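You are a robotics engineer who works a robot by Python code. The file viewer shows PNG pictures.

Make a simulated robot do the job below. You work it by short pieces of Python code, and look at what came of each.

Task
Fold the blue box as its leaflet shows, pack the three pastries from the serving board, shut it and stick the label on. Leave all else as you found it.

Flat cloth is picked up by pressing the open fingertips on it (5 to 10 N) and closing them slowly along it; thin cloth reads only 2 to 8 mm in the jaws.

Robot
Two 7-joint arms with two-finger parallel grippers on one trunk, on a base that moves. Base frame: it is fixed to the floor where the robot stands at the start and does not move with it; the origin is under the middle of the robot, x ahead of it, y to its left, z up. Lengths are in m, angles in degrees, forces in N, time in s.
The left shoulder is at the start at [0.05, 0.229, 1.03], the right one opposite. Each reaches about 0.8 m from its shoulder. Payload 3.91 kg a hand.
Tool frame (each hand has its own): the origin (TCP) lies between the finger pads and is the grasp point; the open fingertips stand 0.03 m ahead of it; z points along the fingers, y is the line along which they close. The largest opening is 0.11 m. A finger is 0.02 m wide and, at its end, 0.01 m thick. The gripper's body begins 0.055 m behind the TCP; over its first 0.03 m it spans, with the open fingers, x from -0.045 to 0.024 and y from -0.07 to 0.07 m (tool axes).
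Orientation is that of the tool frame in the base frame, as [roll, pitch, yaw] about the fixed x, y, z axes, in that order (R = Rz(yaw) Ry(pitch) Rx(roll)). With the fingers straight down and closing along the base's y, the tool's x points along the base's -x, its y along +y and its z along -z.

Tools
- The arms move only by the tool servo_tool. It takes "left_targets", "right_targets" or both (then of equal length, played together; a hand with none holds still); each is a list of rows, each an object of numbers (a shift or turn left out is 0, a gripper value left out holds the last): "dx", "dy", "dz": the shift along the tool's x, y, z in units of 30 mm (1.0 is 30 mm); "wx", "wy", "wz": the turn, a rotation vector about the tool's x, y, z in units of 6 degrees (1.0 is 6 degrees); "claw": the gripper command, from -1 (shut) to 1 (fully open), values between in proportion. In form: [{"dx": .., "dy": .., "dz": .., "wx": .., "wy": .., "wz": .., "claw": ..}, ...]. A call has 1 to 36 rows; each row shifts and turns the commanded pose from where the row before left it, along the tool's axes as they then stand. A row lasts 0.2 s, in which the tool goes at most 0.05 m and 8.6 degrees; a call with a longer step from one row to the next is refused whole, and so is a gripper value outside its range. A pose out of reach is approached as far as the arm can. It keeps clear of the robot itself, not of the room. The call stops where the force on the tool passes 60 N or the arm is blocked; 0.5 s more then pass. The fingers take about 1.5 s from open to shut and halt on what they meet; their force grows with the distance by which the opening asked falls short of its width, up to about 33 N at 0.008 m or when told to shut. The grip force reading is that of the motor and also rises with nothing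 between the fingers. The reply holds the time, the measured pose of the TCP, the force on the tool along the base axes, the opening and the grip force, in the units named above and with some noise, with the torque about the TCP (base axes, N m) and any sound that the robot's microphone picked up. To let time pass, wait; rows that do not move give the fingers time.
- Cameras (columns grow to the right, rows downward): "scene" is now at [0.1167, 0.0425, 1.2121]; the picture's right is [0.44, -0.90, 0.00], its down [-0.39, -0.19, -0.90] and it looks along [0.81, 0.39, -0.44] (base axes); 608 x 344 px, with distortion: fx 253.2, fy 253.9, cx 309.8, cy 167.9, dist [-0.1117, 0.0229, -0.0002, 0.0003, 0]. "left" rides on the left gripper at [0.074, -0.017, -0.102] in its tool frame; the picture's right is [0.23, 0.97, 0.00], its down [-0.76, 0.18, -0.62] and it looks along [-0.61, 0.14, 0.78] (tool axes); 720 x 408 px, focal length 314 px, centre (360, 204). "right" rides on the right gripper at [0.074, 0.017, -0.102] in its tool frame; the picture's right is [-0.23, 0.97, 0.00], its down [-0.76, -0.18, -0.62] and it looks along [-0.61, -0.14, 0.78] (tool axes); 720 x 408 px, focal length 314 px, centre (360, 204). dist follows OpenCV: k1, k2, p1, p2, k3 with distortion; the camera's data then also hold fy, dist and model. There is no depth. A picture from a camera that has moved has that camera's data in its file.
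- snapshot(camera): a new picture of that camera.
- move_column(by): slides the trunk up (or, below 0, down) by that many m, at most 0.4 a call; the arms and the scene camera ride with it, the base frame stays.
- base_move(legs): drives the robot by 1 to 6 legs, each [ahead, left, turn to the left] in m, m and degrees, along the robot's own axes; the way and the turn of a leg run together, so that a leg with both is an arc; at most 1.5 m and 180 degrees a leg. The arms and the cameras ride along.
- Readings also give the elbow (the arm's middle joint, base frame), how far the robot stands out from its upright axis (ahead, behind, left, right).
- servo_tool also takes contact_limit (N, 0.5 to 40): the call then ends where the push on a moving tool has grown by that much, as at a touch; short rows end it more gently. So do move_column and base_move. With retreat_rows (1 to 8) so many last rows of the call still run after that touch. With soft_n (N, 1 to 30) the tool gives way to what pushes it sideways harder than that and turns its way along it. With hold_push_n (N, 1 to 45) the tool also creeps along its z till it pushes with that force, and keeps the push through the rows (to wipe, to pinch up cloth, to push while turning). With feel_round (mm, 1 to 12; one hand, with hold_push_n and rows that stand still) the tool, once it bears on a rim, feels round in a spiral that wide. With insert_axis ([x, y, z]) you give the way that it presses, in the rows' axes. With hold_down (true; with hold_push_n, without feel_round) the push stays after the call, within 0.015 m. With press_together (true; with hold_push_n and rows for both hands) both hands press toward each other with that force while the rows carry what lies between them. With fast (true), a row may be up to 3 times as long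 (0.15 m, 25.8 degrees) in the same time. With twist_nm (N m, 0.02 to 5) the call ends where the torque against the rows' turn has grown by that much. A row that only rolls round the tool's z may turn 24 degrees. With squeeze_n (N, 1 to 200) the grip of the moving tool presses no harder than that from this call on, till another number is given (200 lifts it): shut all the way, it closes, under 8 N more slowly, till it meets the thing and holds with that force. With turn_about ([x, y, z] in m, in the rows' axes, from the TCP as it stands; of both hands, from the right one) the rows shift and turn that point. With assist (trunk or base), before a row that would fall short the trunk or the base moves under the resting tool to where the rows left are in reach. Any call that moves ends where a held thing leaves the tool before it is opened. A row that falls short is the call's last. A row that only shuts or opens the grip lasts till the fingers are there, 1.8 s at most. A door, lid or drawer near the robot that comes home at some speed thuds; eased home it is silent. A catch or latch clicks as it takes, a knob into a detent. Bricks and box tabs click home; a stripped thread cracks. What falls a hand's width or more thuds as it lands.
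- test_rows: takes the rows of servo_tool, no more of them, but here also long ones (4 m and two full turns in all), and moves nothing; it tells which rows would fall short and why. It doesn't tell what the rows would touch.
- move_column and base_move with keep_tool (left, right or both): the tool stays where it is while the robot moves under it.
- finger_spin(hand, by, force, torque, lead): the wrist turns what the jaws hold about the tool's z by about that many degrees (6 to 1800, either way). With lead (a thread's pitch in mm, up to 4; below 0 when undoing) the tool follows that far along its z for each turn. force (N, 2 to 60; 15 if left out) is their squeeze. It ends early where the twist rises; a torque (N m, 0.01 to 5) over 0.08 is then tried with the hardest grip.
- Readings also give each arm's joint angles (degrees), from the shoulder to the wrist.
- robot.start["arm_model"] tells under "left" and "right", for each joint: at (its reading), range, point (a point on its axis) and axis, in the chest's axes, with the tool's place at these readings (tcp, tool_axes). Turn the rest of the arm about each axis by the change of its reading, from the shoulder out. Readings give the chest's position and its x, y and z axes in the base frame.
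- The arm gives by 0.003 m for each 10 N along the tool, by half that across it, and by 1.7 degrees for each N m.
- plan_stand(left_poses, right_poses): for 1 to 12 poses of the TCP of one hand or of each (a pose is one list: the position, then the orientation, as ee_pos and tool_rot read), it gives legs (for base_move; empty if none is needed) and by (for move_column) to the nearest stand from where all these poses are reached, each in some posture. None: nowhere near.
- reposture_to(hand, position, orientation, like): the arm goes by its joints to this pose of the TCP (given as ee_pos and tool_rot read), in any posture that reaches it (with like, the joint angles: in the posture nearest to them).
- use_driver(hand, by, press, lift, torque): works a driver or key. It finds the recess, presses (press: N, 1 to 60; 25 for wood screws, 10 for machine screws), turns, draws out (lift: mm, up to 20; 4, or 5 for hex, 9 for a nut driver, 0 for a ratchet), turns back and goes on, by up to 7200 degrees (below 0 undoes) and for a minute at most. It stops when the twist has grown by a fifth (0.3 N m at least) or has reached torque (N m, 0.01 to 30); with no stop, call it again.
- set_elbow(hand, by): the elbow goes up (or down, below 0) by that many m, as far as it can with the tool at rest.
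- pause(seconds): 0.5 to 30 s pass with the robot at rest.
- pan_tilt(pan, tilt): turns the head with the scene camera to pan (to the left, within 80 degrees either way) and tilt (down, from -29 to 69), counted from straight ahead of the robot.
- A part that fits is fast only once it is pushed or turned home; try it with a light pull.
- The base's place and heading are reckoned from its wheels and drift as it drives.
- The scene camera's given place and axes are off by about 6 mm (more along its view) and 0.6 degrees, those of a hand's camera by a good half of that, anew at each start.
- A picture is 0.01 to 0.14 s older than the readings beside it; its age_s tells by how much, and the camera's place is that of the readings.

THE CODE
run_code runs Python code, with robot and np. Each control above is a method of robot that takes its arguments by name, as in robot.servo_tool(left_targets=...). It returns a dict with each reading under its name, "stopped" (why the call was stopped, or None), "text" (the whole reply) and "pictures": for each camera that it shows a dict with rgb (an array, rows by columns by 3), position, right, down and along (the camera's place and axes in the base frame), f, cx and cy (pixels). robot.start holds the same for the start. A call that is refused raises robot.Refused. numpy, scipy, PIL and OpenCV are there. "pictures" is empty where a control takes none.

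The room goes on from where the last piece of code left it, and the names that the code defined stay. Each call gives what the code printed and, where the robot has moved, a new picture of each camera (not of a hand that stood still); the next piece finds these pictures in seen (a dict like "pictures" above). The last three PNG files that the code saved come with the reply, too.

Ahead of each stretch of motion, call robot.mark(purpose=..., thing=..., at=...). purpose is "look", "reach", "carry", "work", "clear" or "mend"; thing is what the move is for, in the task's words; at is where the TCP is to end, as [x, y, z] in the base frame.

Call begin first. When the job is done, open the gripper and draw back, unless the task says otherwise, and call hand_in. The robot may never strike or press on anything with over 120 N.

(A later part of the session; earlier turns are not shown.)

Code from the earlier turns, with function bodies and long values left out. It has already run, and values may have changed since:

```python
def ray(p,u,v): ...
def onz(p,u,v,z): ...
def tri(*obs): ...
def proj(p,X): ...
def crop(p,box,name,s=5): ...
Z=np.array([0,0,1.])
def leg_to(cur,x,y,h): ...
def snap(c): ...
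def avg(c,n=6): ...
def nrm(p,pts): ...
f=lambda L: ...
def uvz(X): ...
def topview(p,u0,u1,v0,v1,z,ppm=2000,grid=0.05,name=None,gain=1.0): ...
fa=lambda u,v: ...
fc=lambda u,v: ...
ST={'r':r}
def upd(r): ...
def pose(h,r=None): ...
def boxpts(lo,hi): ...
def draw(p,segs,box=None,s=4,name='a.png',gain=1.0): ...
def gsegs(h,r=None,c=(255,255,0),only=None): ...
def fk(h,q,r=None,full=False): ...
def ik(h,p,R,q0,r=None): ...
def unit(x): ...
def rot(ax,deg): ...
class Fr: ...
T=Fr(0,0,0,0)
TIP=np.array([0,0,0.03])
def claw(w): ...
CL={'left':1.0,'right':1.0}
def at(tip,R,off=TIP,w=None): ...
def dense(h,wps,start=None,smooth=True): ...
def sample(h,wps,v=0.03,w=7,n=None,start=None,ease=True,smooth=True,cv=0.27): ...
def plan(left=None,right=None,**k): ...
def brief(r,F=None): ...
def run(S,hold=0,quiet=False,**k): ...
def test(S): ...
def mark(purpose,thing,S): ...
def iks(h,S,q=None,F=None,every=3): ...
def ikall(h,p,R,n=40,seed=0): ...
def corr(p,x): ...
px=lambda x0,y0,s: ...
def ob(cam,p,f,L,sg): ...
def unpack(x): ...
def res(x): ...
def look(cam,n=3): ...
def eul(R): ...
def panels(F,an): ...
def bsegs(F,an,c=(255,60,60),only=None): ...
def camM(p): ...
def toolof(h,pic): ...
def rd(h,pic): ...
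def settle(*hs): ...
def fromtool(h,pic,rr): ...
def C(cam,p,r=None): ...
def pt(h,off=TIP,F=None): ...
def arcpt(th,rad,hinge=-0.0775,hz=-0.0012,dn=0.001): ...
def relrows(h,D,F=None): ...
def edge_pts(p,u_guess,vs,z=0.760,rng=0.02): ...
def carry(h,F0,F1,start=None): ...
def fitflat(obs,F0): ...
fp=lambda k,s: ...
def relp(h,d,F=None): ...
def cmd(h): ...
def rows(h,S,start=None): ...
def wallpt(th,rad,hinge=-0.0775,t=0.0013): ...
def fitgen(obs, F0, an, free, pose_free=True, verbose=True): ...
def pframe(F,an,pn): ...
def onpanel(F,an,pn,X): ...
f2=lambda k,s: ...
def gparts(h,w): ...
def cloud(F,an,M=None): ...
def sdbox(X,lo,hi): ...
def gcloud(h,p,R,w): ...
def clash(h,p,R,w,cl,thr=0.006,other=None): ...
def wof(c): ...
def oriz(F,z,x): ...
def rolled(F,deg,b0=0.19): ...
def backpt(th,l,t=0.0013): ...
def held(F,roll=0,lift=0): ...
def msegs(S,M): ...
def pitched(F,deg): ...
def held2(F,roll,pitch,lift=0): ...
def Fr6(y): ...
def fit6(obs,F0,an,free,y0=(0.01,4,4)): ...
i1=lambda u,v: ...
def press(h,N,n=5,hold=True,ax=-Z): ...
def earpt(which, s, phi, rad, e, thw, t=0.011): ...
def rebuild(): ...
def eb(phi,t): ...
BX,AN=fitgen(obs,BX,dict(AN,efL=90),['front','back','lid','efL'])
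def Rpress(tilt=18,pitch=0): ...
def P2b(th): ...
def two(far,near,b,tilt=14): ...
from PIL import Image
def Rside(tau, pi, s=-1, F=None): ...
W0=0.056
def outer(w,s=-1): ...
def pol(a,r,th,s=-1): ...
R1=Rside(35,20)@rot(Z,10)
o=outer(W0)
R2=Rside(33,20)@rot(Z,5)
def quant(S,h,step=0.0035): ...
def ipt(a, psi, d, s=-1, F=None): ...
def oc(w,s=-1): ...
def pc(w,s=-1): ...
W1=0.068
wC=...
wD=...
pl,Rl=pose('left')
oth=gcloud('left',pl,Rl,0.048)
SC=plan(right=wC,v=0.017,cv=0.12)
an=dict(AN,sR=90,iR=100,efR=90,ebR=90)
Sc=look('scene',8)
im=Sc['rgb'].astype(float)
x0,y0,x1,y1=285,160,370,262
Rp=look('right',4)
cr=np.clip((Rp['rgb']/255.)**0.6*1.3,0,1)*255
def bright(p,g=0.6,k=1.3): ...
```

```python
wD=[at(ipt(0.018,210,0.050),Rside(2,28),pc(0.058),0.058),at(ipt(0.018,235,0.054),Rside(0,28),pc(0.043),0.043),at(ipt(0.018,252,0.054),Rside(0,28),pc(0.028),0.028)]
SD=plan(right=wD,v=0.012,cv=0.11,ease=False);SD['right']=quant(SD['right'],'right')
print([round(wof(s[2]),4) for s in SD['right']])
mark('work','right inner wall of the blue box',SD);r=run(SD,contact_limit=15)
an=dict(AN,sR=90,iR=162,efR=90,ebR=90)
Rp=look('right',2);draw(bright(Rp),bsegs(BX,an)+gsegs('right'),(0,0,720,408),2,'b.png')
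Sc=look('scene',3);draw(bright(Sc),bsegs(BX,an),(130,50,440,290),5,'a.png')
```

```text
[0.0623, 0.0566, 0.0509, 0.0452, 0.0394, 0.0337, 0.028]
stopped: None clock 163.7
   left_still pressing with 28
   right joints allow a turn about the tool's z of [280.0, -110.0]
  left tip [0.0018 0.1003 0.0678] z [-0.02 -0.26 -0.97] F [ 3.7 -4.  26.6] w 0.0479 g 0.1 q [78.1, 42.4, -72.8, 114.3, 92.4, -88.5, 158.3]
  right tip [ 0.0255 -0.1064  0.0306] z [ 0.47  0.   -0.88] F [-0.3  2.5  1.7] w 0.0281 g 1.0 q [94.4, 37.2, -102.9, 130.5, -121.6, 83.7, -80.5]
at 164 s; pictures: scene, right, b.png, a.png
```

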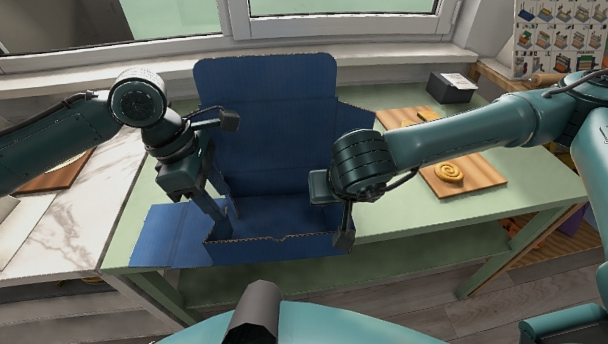

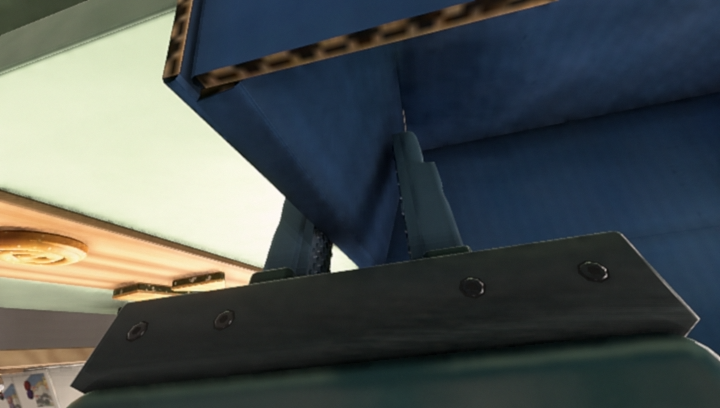

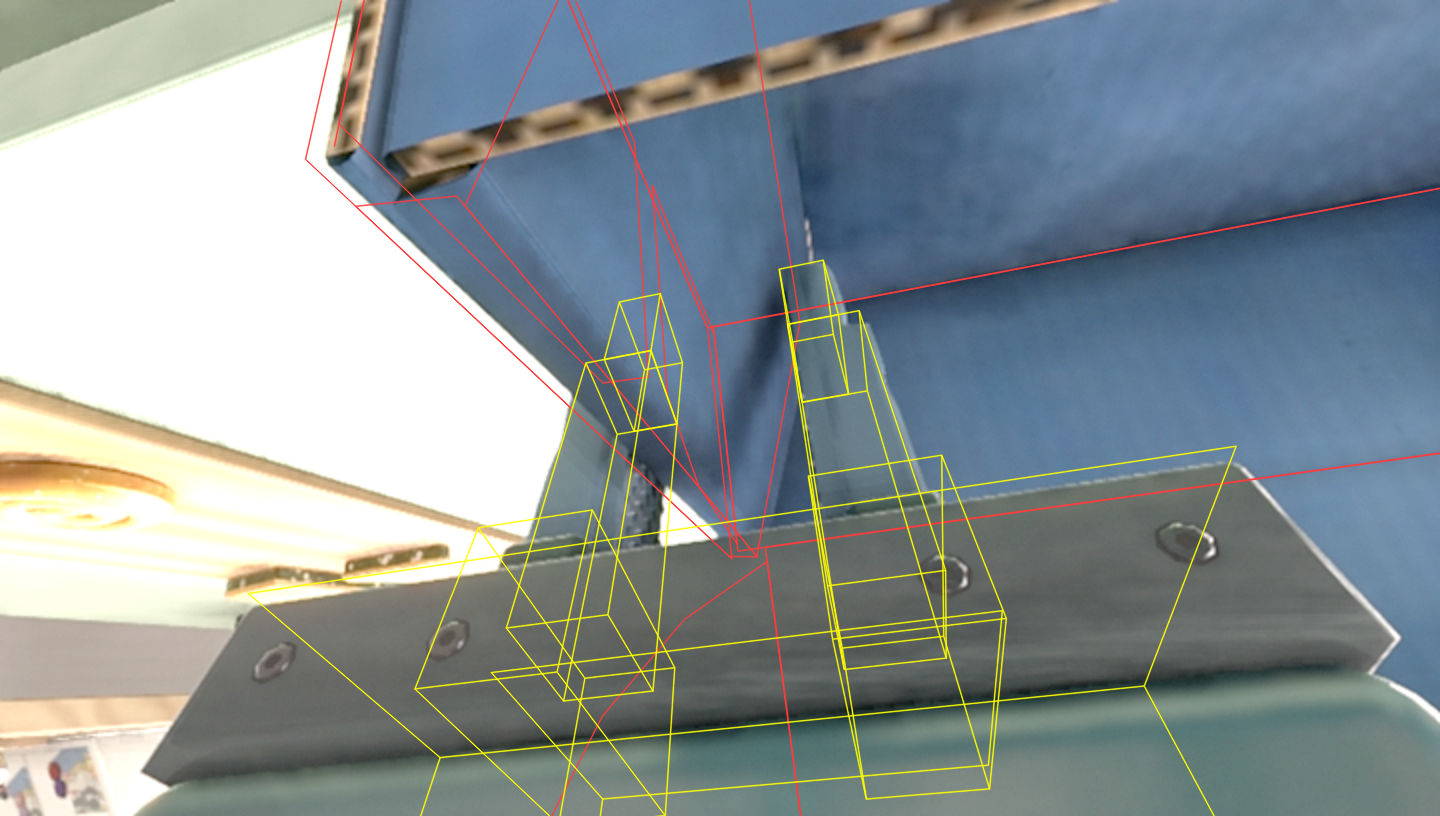

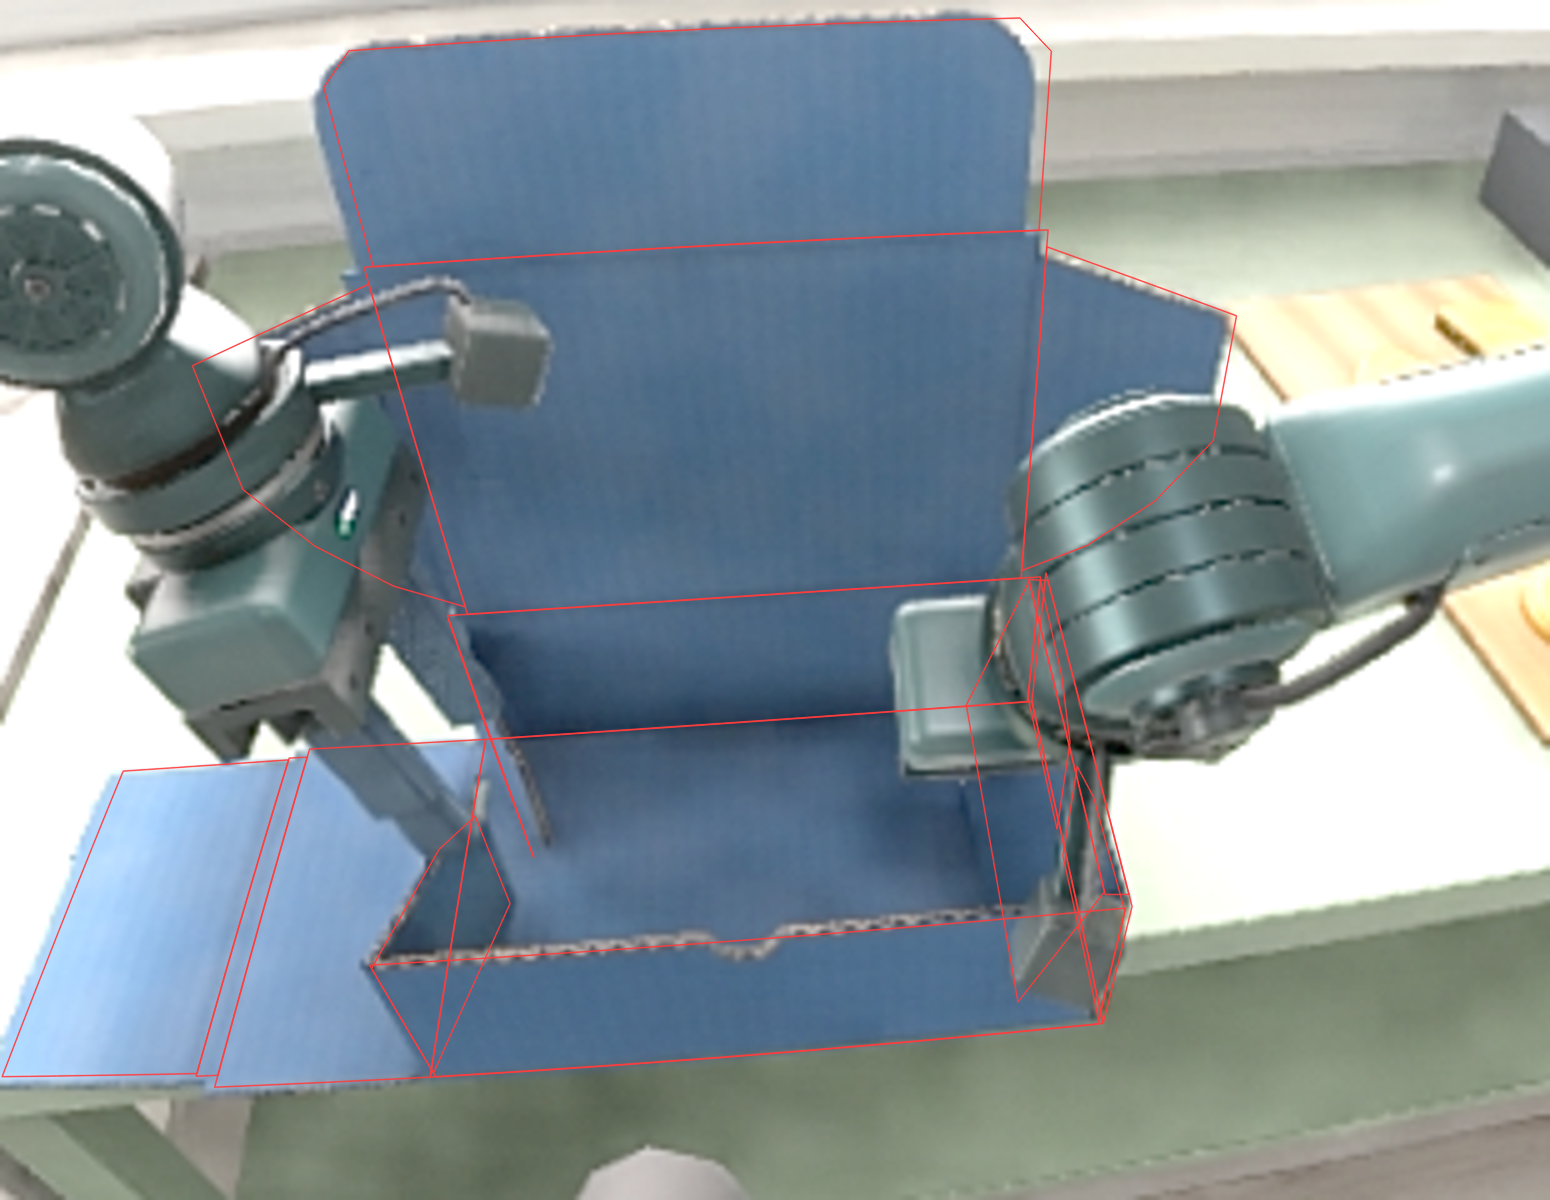

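```python
Rq=Rside(0,28)
wE=[at(BX.P(0.0255,-0.1150,0.022),Rq,w=0.0075)]
SE=plan(right=wE,v=0.012,cv=0.075,ease=False);SE['right']=quant(SE['right'],'right')
print([round(wof(s[2]),4) for s in SE['right']])
mark('work','right inner wall of the blue box (tabs into slots)',SE);r=run(SE,hold=2);print(r['text'][-600:])
an=dict(AN,sR=90,iR=181,efR=90,ebR=90)
Rp=look('right',2);draw(bright(Rp),[],(0,0,720,408),2,'b.png')
Sc=look('scene',3);draw(bright(Sc),bsegs(BX,an),(130,50,440,290),5,'a.png')
```

```text
[0.0239, 0.0198, 0.0157, 0.0116, 0.0075]
stopped: None clock 165.2
   left_mean force [1.04, -6.73, 27.23]
   left_still pressing with 28
   right_mean force [1.92, 6.81, 19.89]
   right joints allow a turn about the tool's z of [280.0, -120.0]
  left tip [0.0018 0.1004 0.0677] z [-0.02 -0.26 -0.97] F [ 3.3 -5.6 28.5] w 0.0476 g 0.1 q [78.0, 42.3, -72.8, 114.3, 92.3, -88.4, 158.3]
  right tip [ 0.0249 -0.1096  0.0322] z [ 0.48  0.03 -0.88] F [-0.6  6.  20.1] w 0.0174 g 26.6 q [93.9, 39.5, -103.0, 131.9, -123.5, 82.2, -80.4]
ce: [1.6, 5.8, 20.1]
right_mean force: [1.92, 6.81, 19.89]
right_torque: [0.73, -0.16, 0.17]
right_width: 0.0174
right_grasp_force: 26.6
right_joint angles: [93.9, 39.5, -103.0, 131.9, -123.5, 82.2, -80.4]
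right_elbow: [0.5793, 0.0568, 1.0395]
right joints allow a turn about the tool's z of: [280.0, -120.0]
trunk travel left (down, up): [-0.248, 0.255]
robot x, y, heading: [0.4227, 0.5422, -18.3]
stands out: [0.459, 0.295, 0.489, 0.475]
chest position: [0.4204, 0.5433, 1.0263]
chest axes: [[0.9483, -0.3173, 0.0029], [0.3173, 0.9483, 0.0001], [-0.0028, 0.0008, 1.0]]
head pan, tilt: [-8.1, 43.9]
at 165 s; pictures: scene, right, b.png, a.png
```

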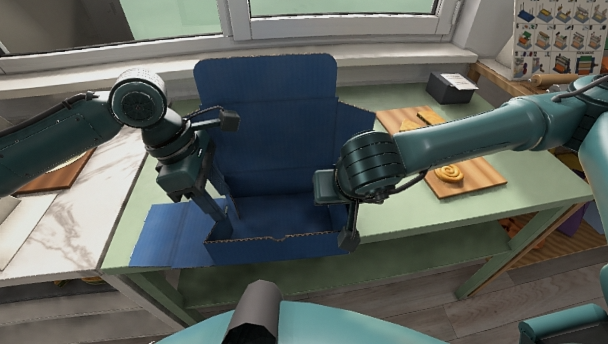

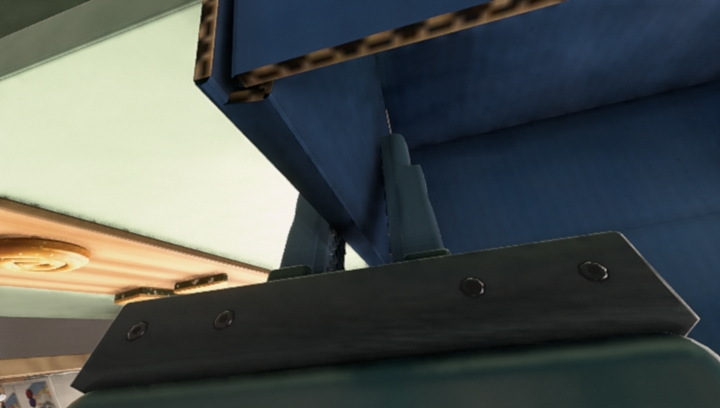

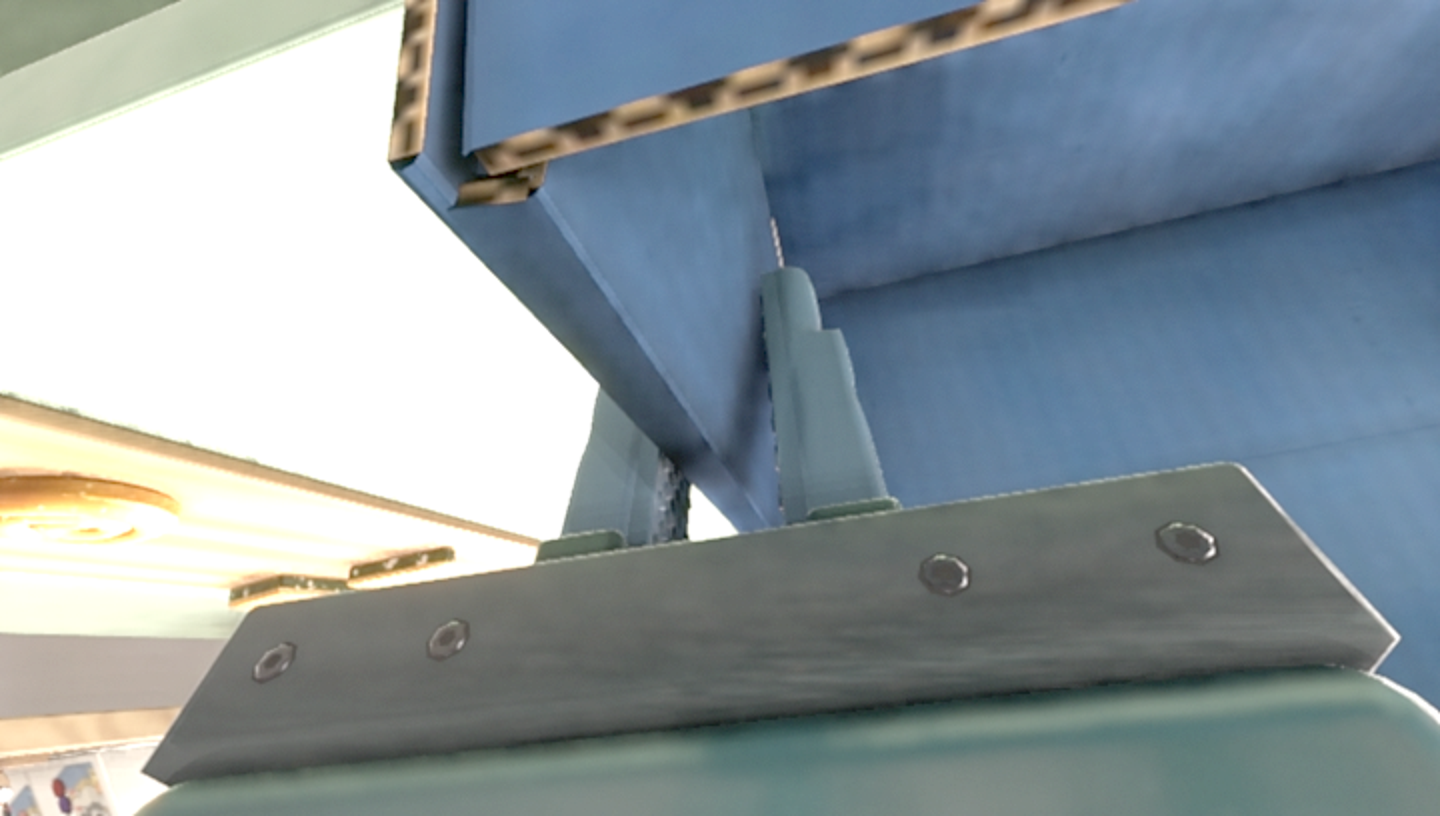

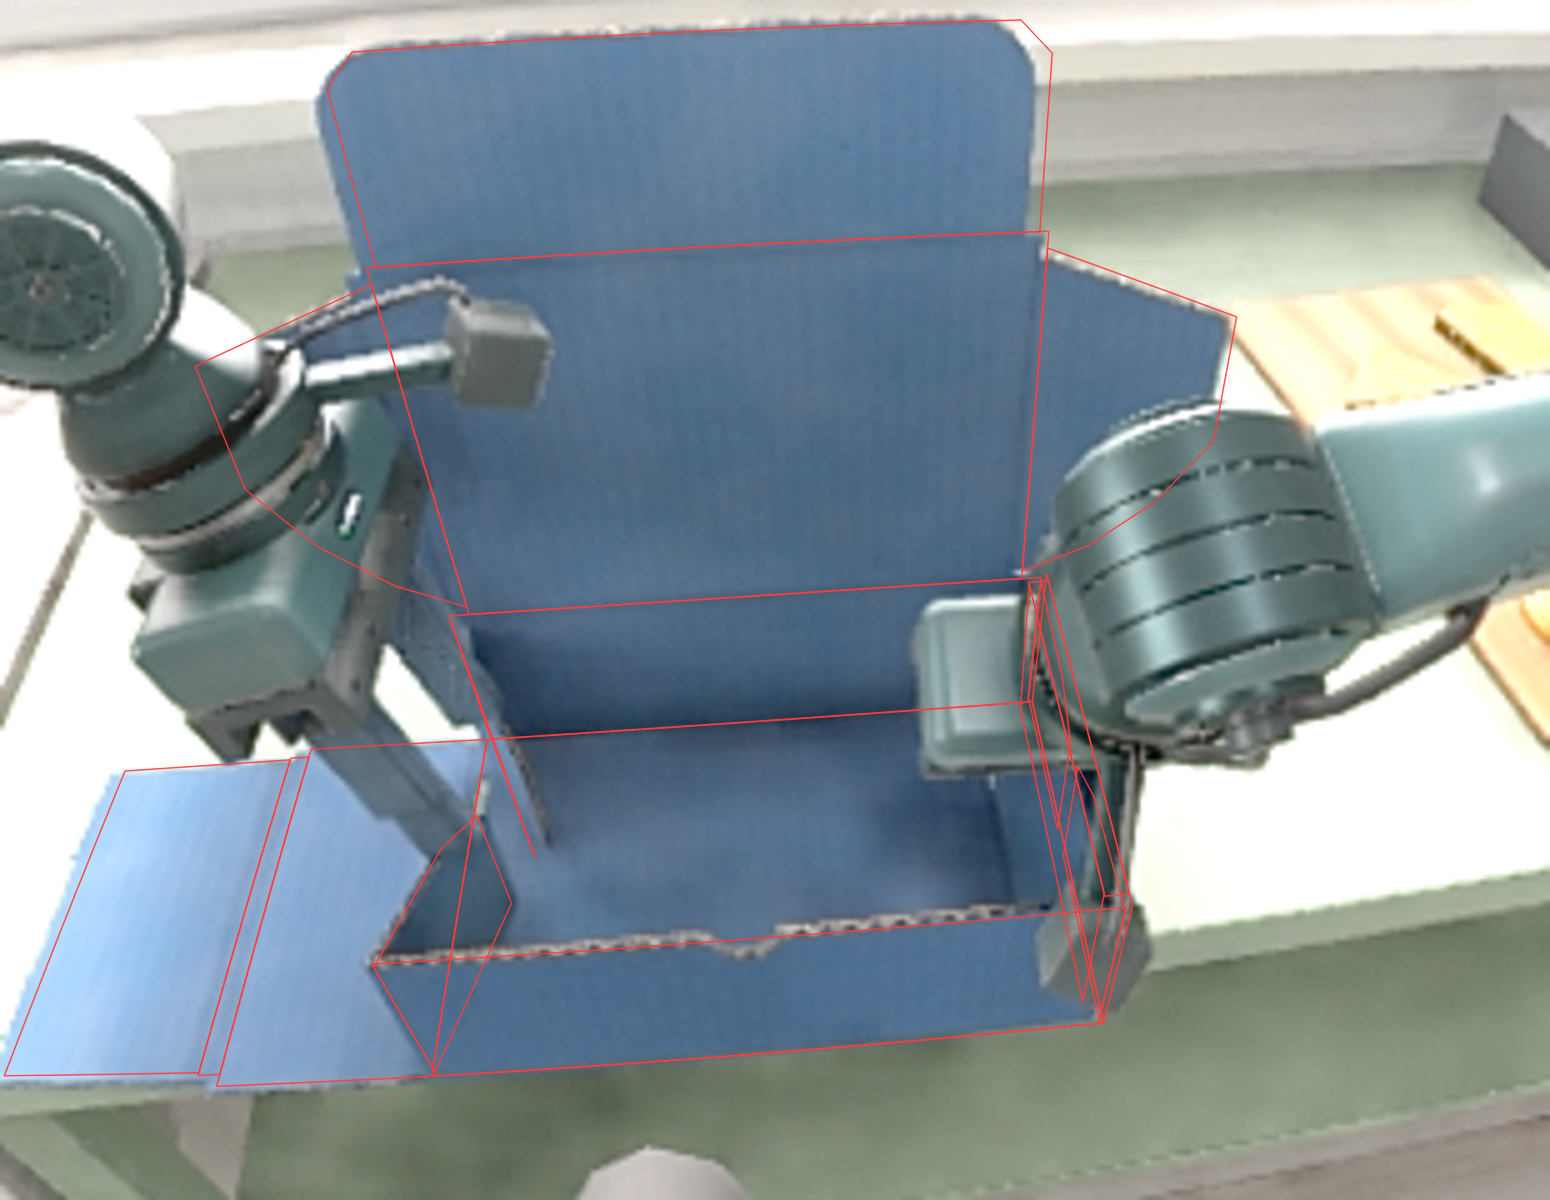

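```python
print(BX.inv(cmd('right')[0]+cmd('right')[1]@TIP))
p,R=pose('right')
d=R.T@(0.011*Z)/0.03/4
robot.mark(purpose='work',thing='right inner wall of the blue box (tabs into slots)',at=[float(x) for x in p+0.002*Z-0.004*BX.b])
rw=[dict(dx=float(d[0]),dy=float(d[1]),dz=float(d[2]),claw=CL['right'])]*4+[dict(claw=CL['right'])]*3
r=upd(robot.servo_tool(right_targets=rw));brief(r)
Rp=look('right',2);draw(bright(Rp),[],(0,0,720,408),2,'b.png')
Sc=look('scene',3);draw(bright(Sc),bsegs(BX,an),(130,50,440,290),5,'a.png')
```

```text
[ 0.0267 -0.1107  0.0259]
stopped: None clock 166.7
   left_mean force [0.43, -4.35, 28.25]
   left_still pressing with 28
   right_mean force [-0.11, 0.84, -0.98]
   right joints allow a turn about the tool's z of [280.0, -110.0]
  left tip [0.002  0.1003 0.0675] z [-0.02 -0.26 -0.97] F [ 1.8 -5.6 28.7] w 0.0476 g 0.1 q [78.1, 42.4, -72.8, 114.4, 92.3, -88.5, 158.3]
  right tip [ 0.0253 -0.1134  0.0353] z [ 0.48  0.   -0.88] F [ 0.1 -0.4 -1. ] w 0.0103 g 11.7 q [94.7, 38.9, -102.8, 131.7, -122.2, 83.7, -81.0]
at 167 s; pictures: scene, right, b.png, a.png
```

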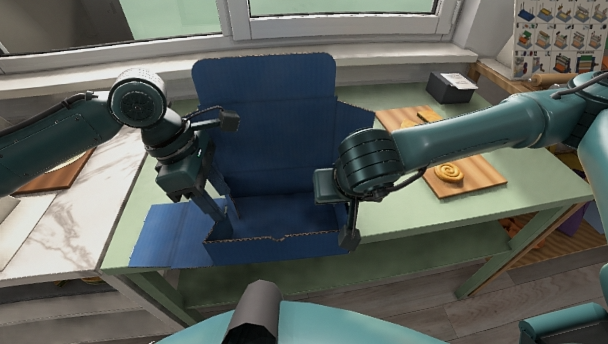

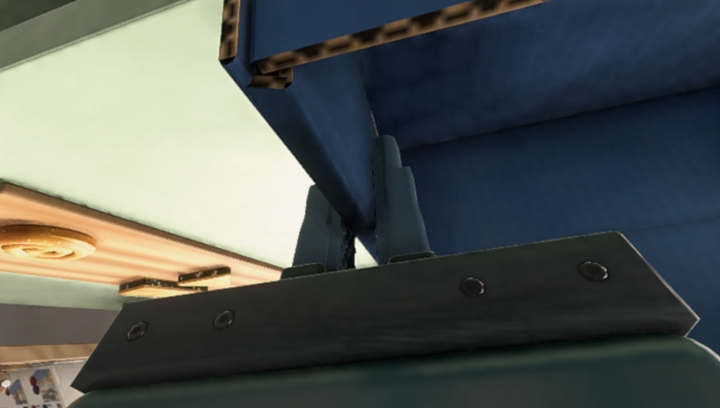

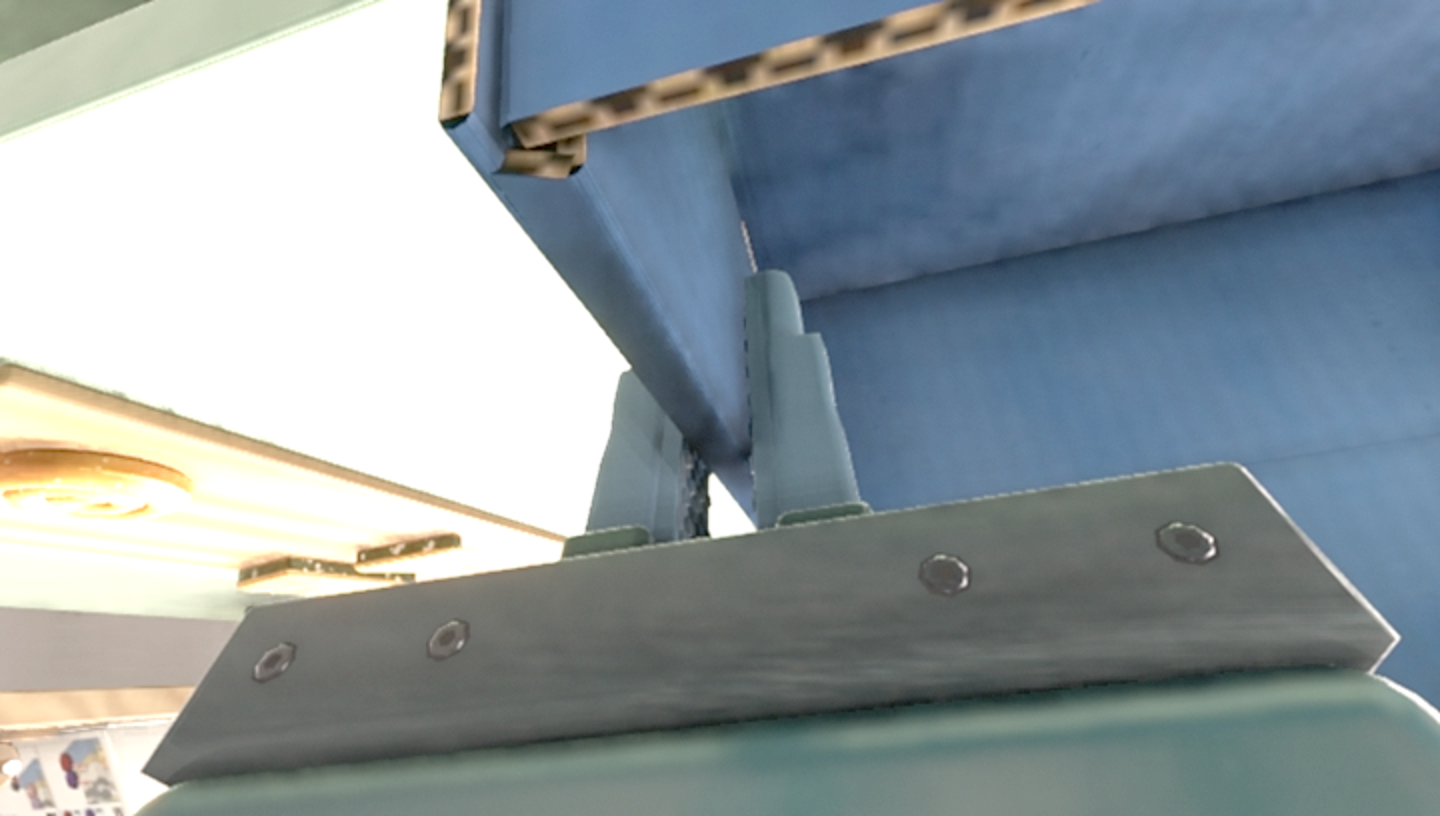

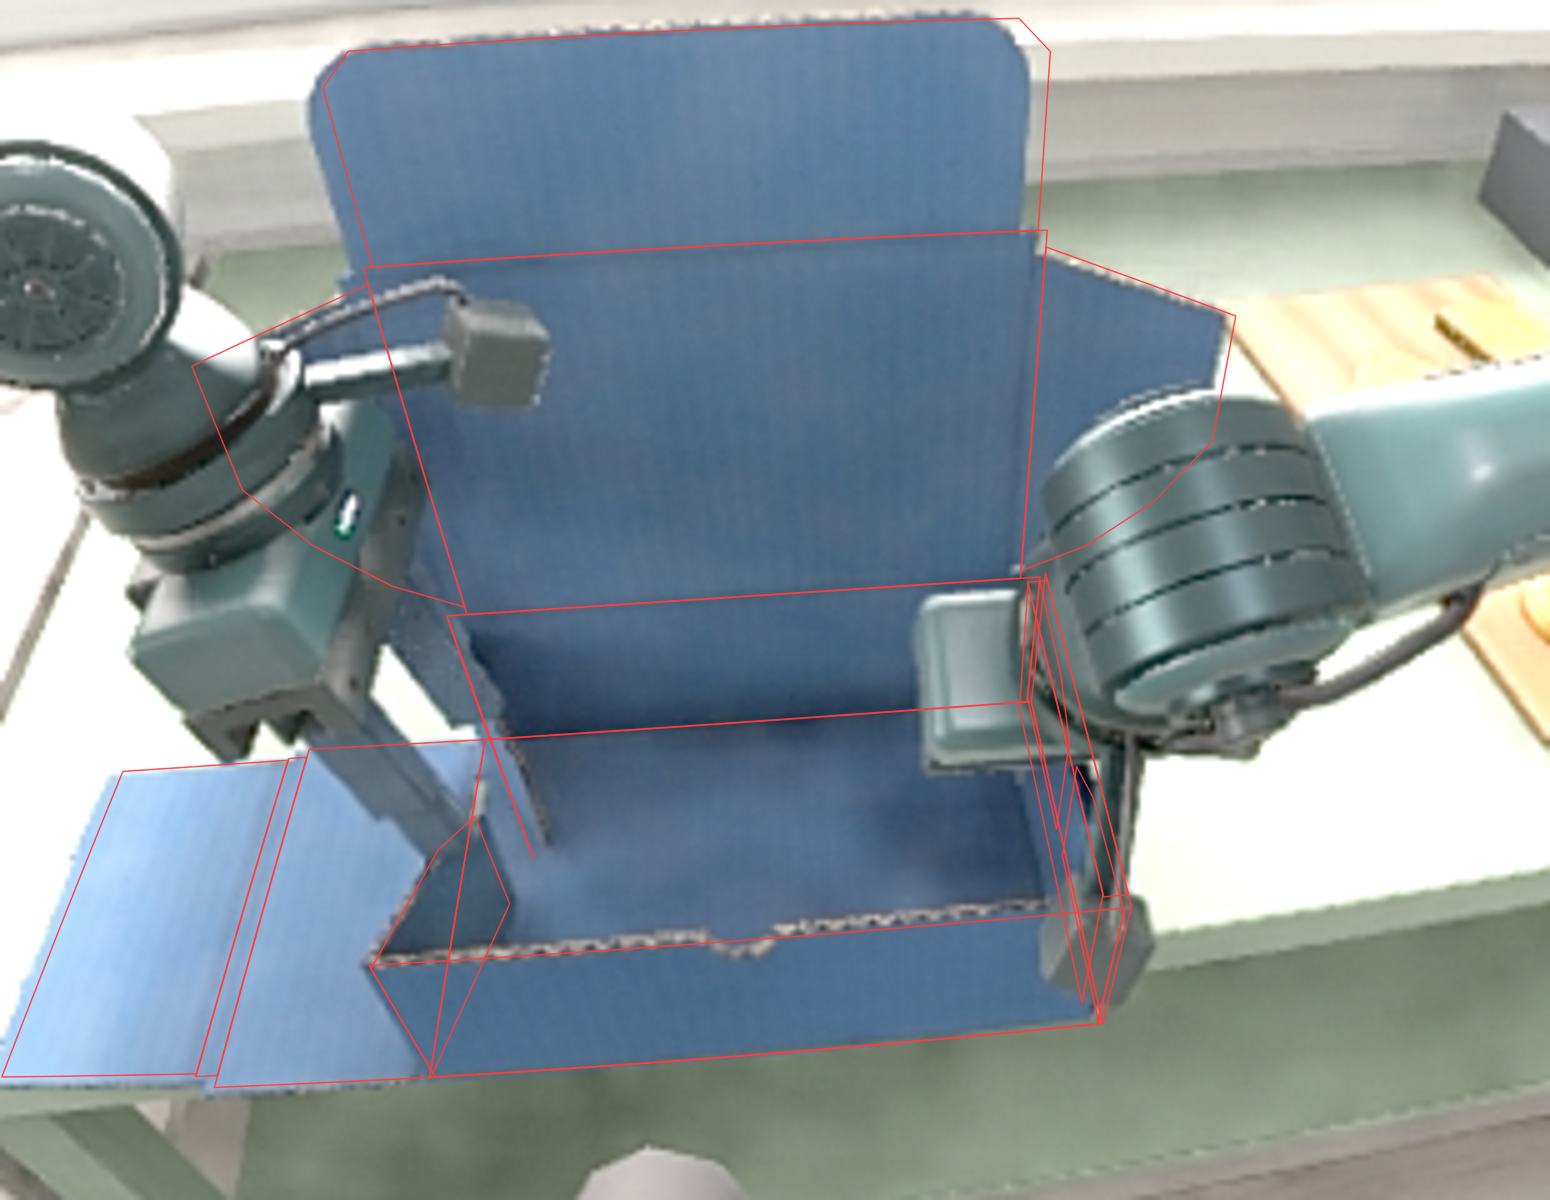

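```python
Rp=look('right',8)
def zoom(p,box,s,name,g=0.6,k=1.5):
    x0,y0,x1,y1=box;cr=np.clip((p['rgb'][y0:y1,x0:x1]/255.)**g*k,0,1)*255
    Image.fromarray(cr.astype(np.uint8)).resize(((x1-x0)*s,(y1-y0)*s),Image.BICUBIC).save(name)
zoom(Rp,(330,30,430,170),9,'a.png',0.7,2.2)
zoom(Rp,(205,0,325,110),10,'b.png',0.7,1.8)
Sc=look('scene',8);zoom(Sc,(310,190,365,250),18,'c.png',0.7,2.2)
print(BX.inv(Rp['position']))
```

```text
[-0.1039 -0.098   0.1145]
at 167 s; pictures: a.png, b.png, c.png
```

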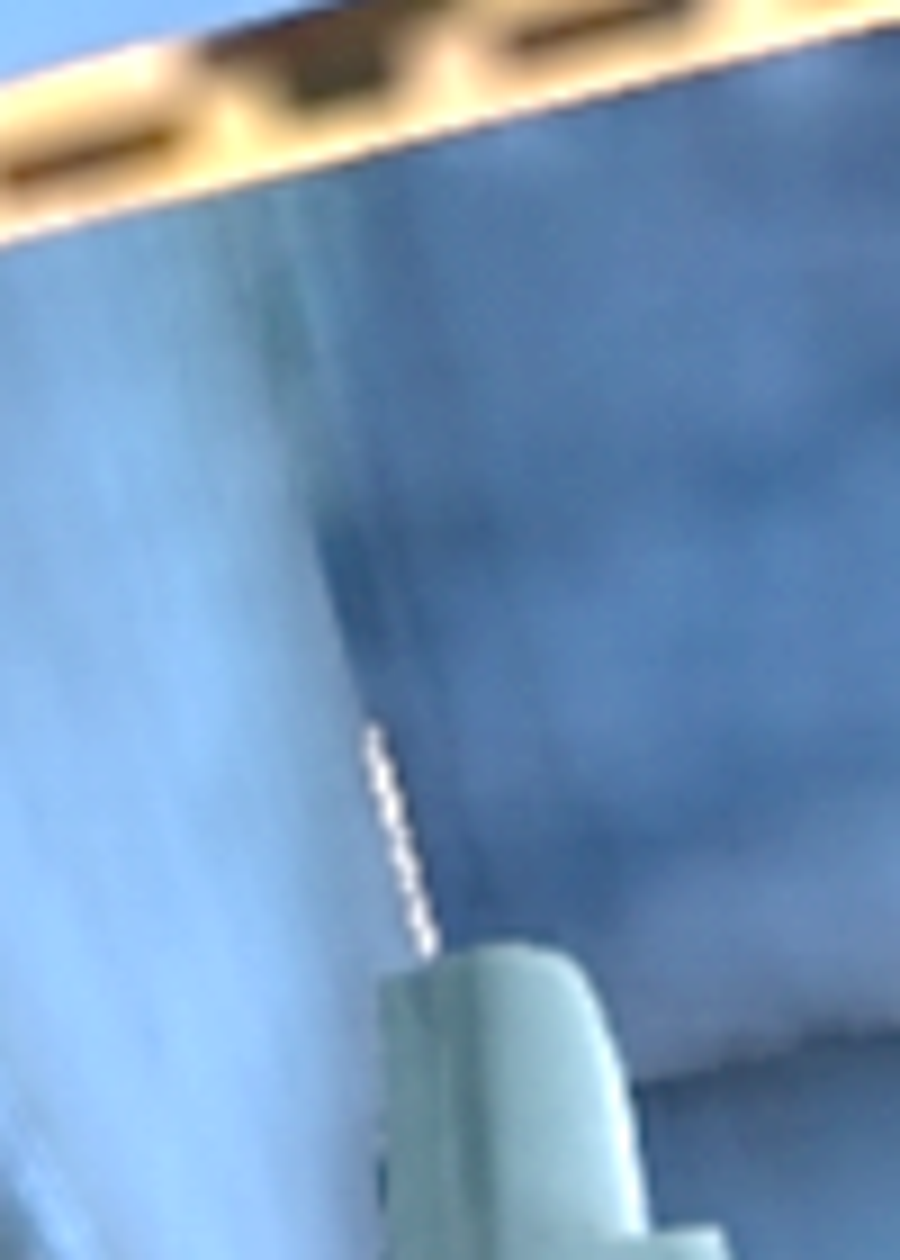

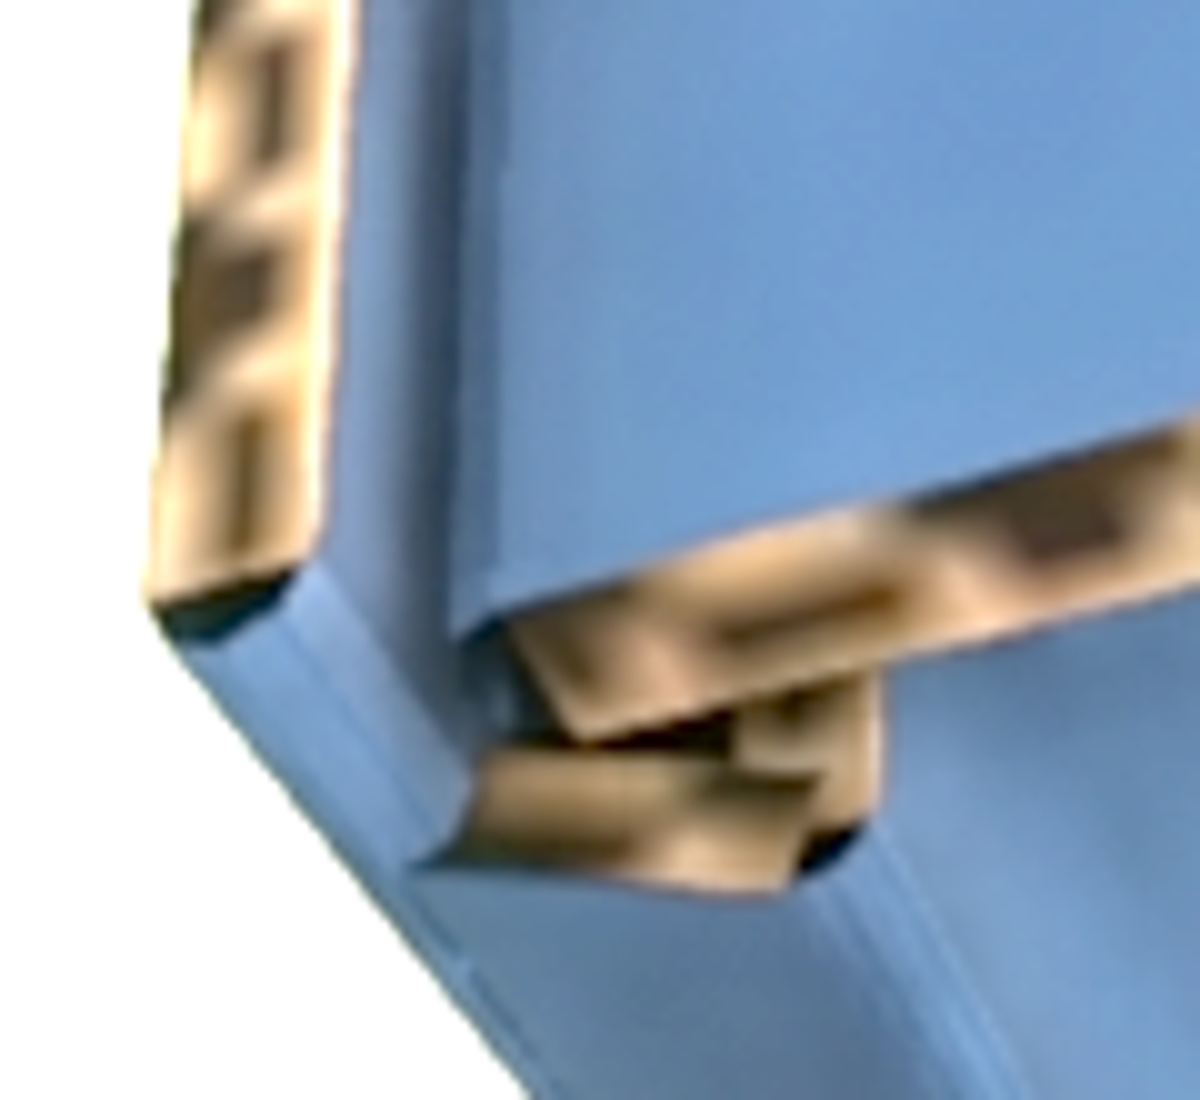

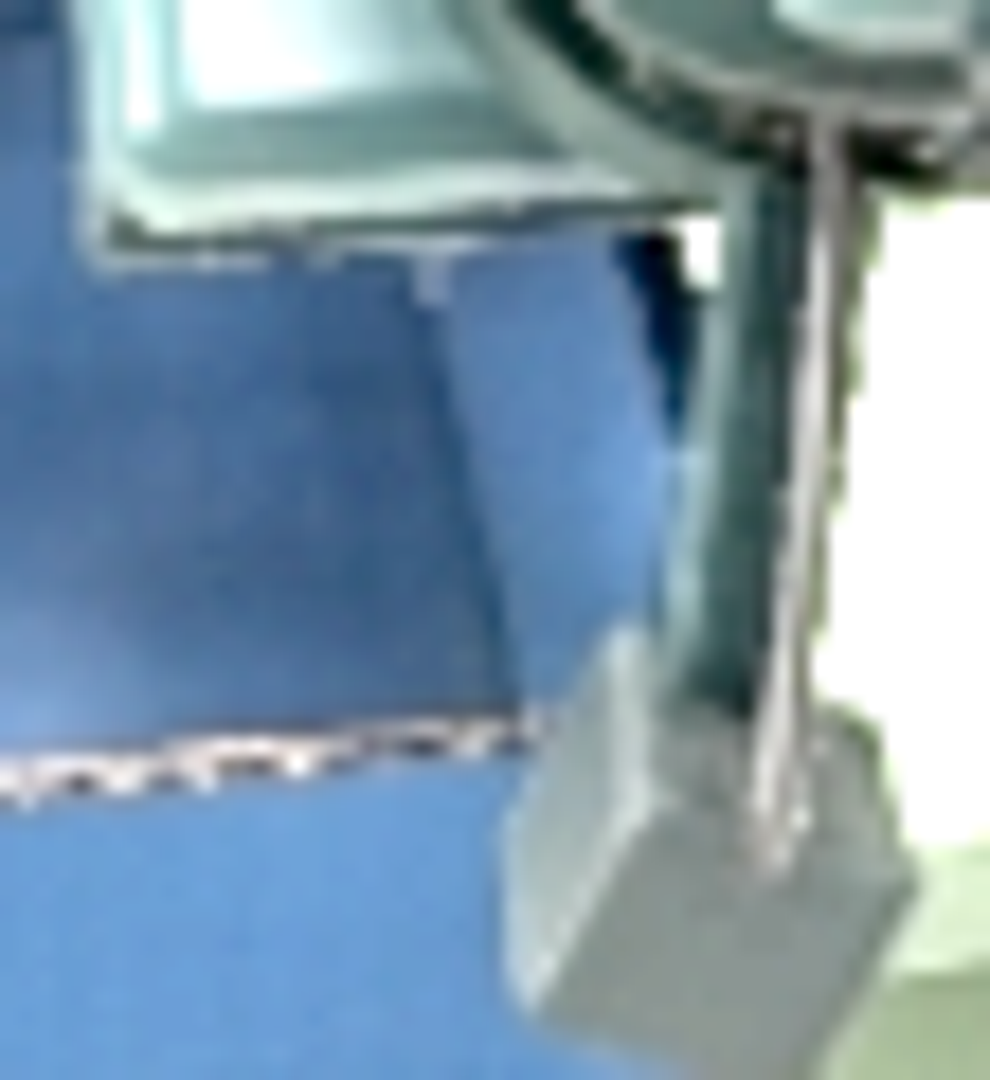

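```python
tip=pt('right')
wF=[at(BX.P(tip[0],tip[1]-0.001,tip[2]),Rside(-4,28)),at(BX.P(tip[0],tip[1]-0.001,tip[2]-0.010),Rside(-4,28))]
S=plan(right=wF,v=0.0025,w=1.4,ease=False,smooth=False);print(len(S['right']))
mark('work','right inner wall of the blue box (tabs into slots)',S);r=run(S,hold=2)
Rp=look('right',4);draw(bright(Rp),[],(0,0,720,408),2,'b.png');zoom(Rp,(330,30,430,170),7,'a.png',0.7,2.2)
```

```text
7
stopped: None clock 168.6
   left_mean force [1.38, -5.6, 27.73]
   left_still pressing with 28
   right_mean force [-3.86, -5.43, 17.61]
   right joints allow a turn about the tool's z of [280.0, -110.0]
   heard click, click
  left tip [0.0019 0.1    0.0674] z [-0.02 -0.26 -0.97] F [ 3.2 -4.7 28.3] w 0.0482 g 0.0 q [78.0, 42.4, -72.8, 114.3, 92.2, -88.4, 158.3]
  right tip [ 0.0252 -0.1153  0.0307] z [ 0.47 -0.04 -0.88] F [-0.9 -7.2 18.5] w 0.0109 g 14.0 q [94.9, 36.8, -103.5, 130.3, -121.2, 85.9, -81.8]
at 169 s; pictures: scene, right, b.png, a.png
```

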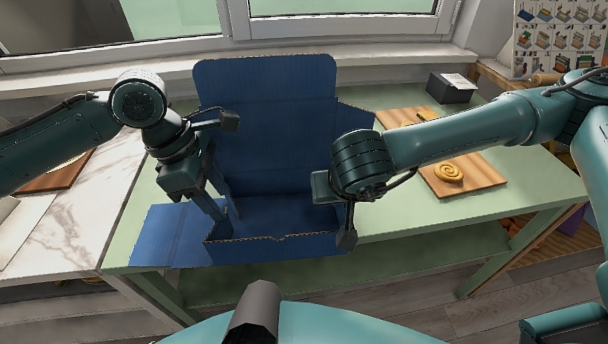

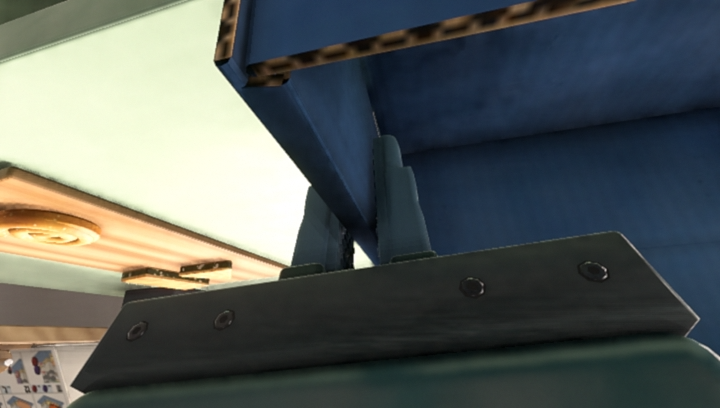

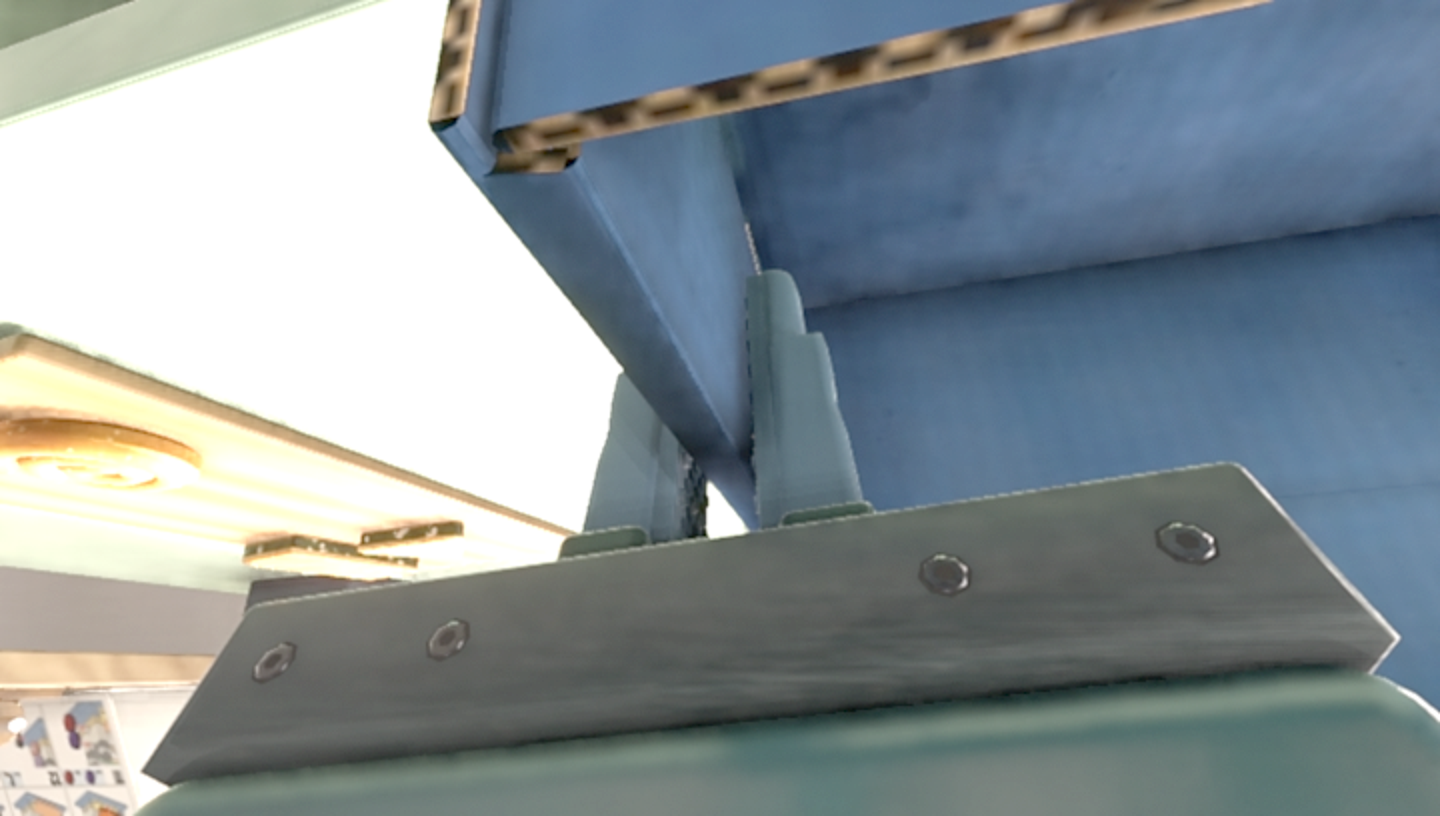

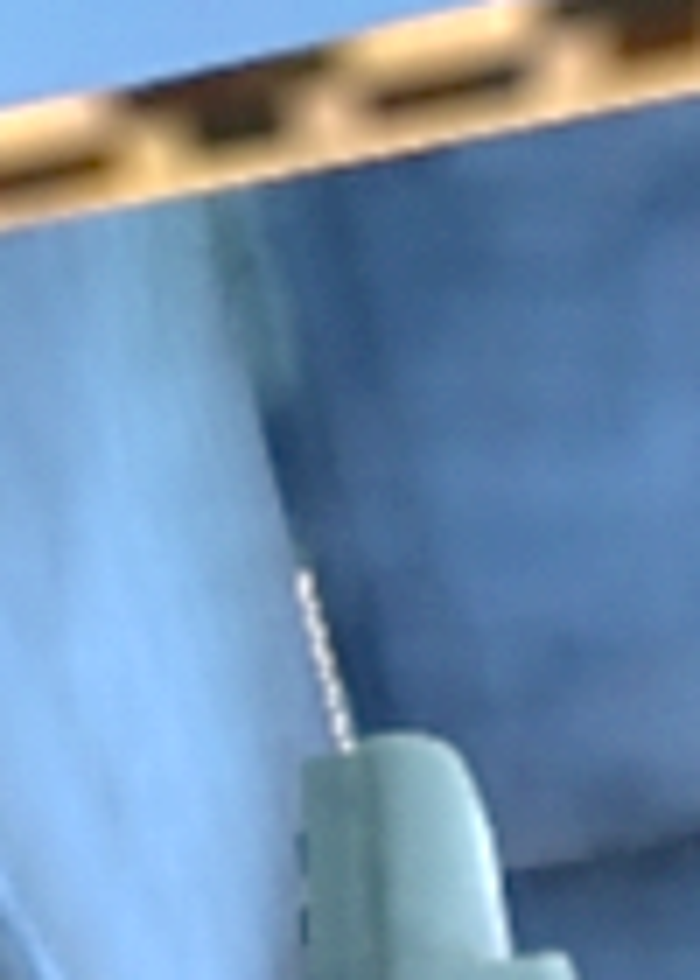

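```python
AN.update(sR=90,iR=180,efR=90,ebR=90)
for k,v in list(globals().items()):
    if isinstance(v,dict) and 'rgb' in v and 'position' in v: print(k,v['rgb'].shape,T.inv(np.array(v['position'])).round(2),(np.array(v['along'])@T.M).round(2))
Sc=look('scene',6);zoom(Sc,(304,0,608,344),4,'a.png',0.9,1.1)
print(ST['r']['stands out'])
```

```text
sc (344, 608, 3) [0.1  0.08 1.21] [ 0.66  0.62 -0.44]
rc (408, 720, 3) [0.33 0.08 1.09] [ 0.62  0.05 -0.78]
L1 (344, 608, 3) [0.27 1.21 1.21] [ 0.82  0.38 -0.44]
A (344, 608, 3) [0.36 0.63 1.18] [ 0.71 -0.12 -0.69]
Rr (408, 720, 3) [0.58 0.61 1.09] [ 0.6  -0.16 -0.78]
Lf (408, 720, 3) [0.48 1.   1.01] [ 0.61  0.13 -0.78]
pic (408, 720, 3) [0.39 1.53 1.01] [ 0.61  0.13 -0.78]
L (408, 720, 3) [0.66 0.7  0.98] [-0.15  0.41 -0.9 ]
Sc (344, 608, 3) [0.35 0.62 1.18] [ 0.71 -0.12 -0.69]
Lmax (408, 720, 3) [0.67 0.83 0.92] [ 0.31 -0.65 -0.69]
Smax (344, 608, 3) [0.35 0.62 1.19] [ 0.71 -0.12 -0.69]
Rp (408, 720, 3) [0.53 0.54 0.87] [ 0.89 -0.21 -0.4 ]
Rc (408, 720, 3) [0.65 0.41 0.92] [-0.13  0.11 -0.98]
L1_ (408, 720, 3) [0.61 0.78 0.92] [-0.19 -0.37 -0.91]
Lp (408, 720, 3) [0.66 0.7  0.98] [-0.15  0.41 -0.9 ]
[0.459, 0.295, 0.489, 0.464]
at 169 s; pictures: a.png
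```

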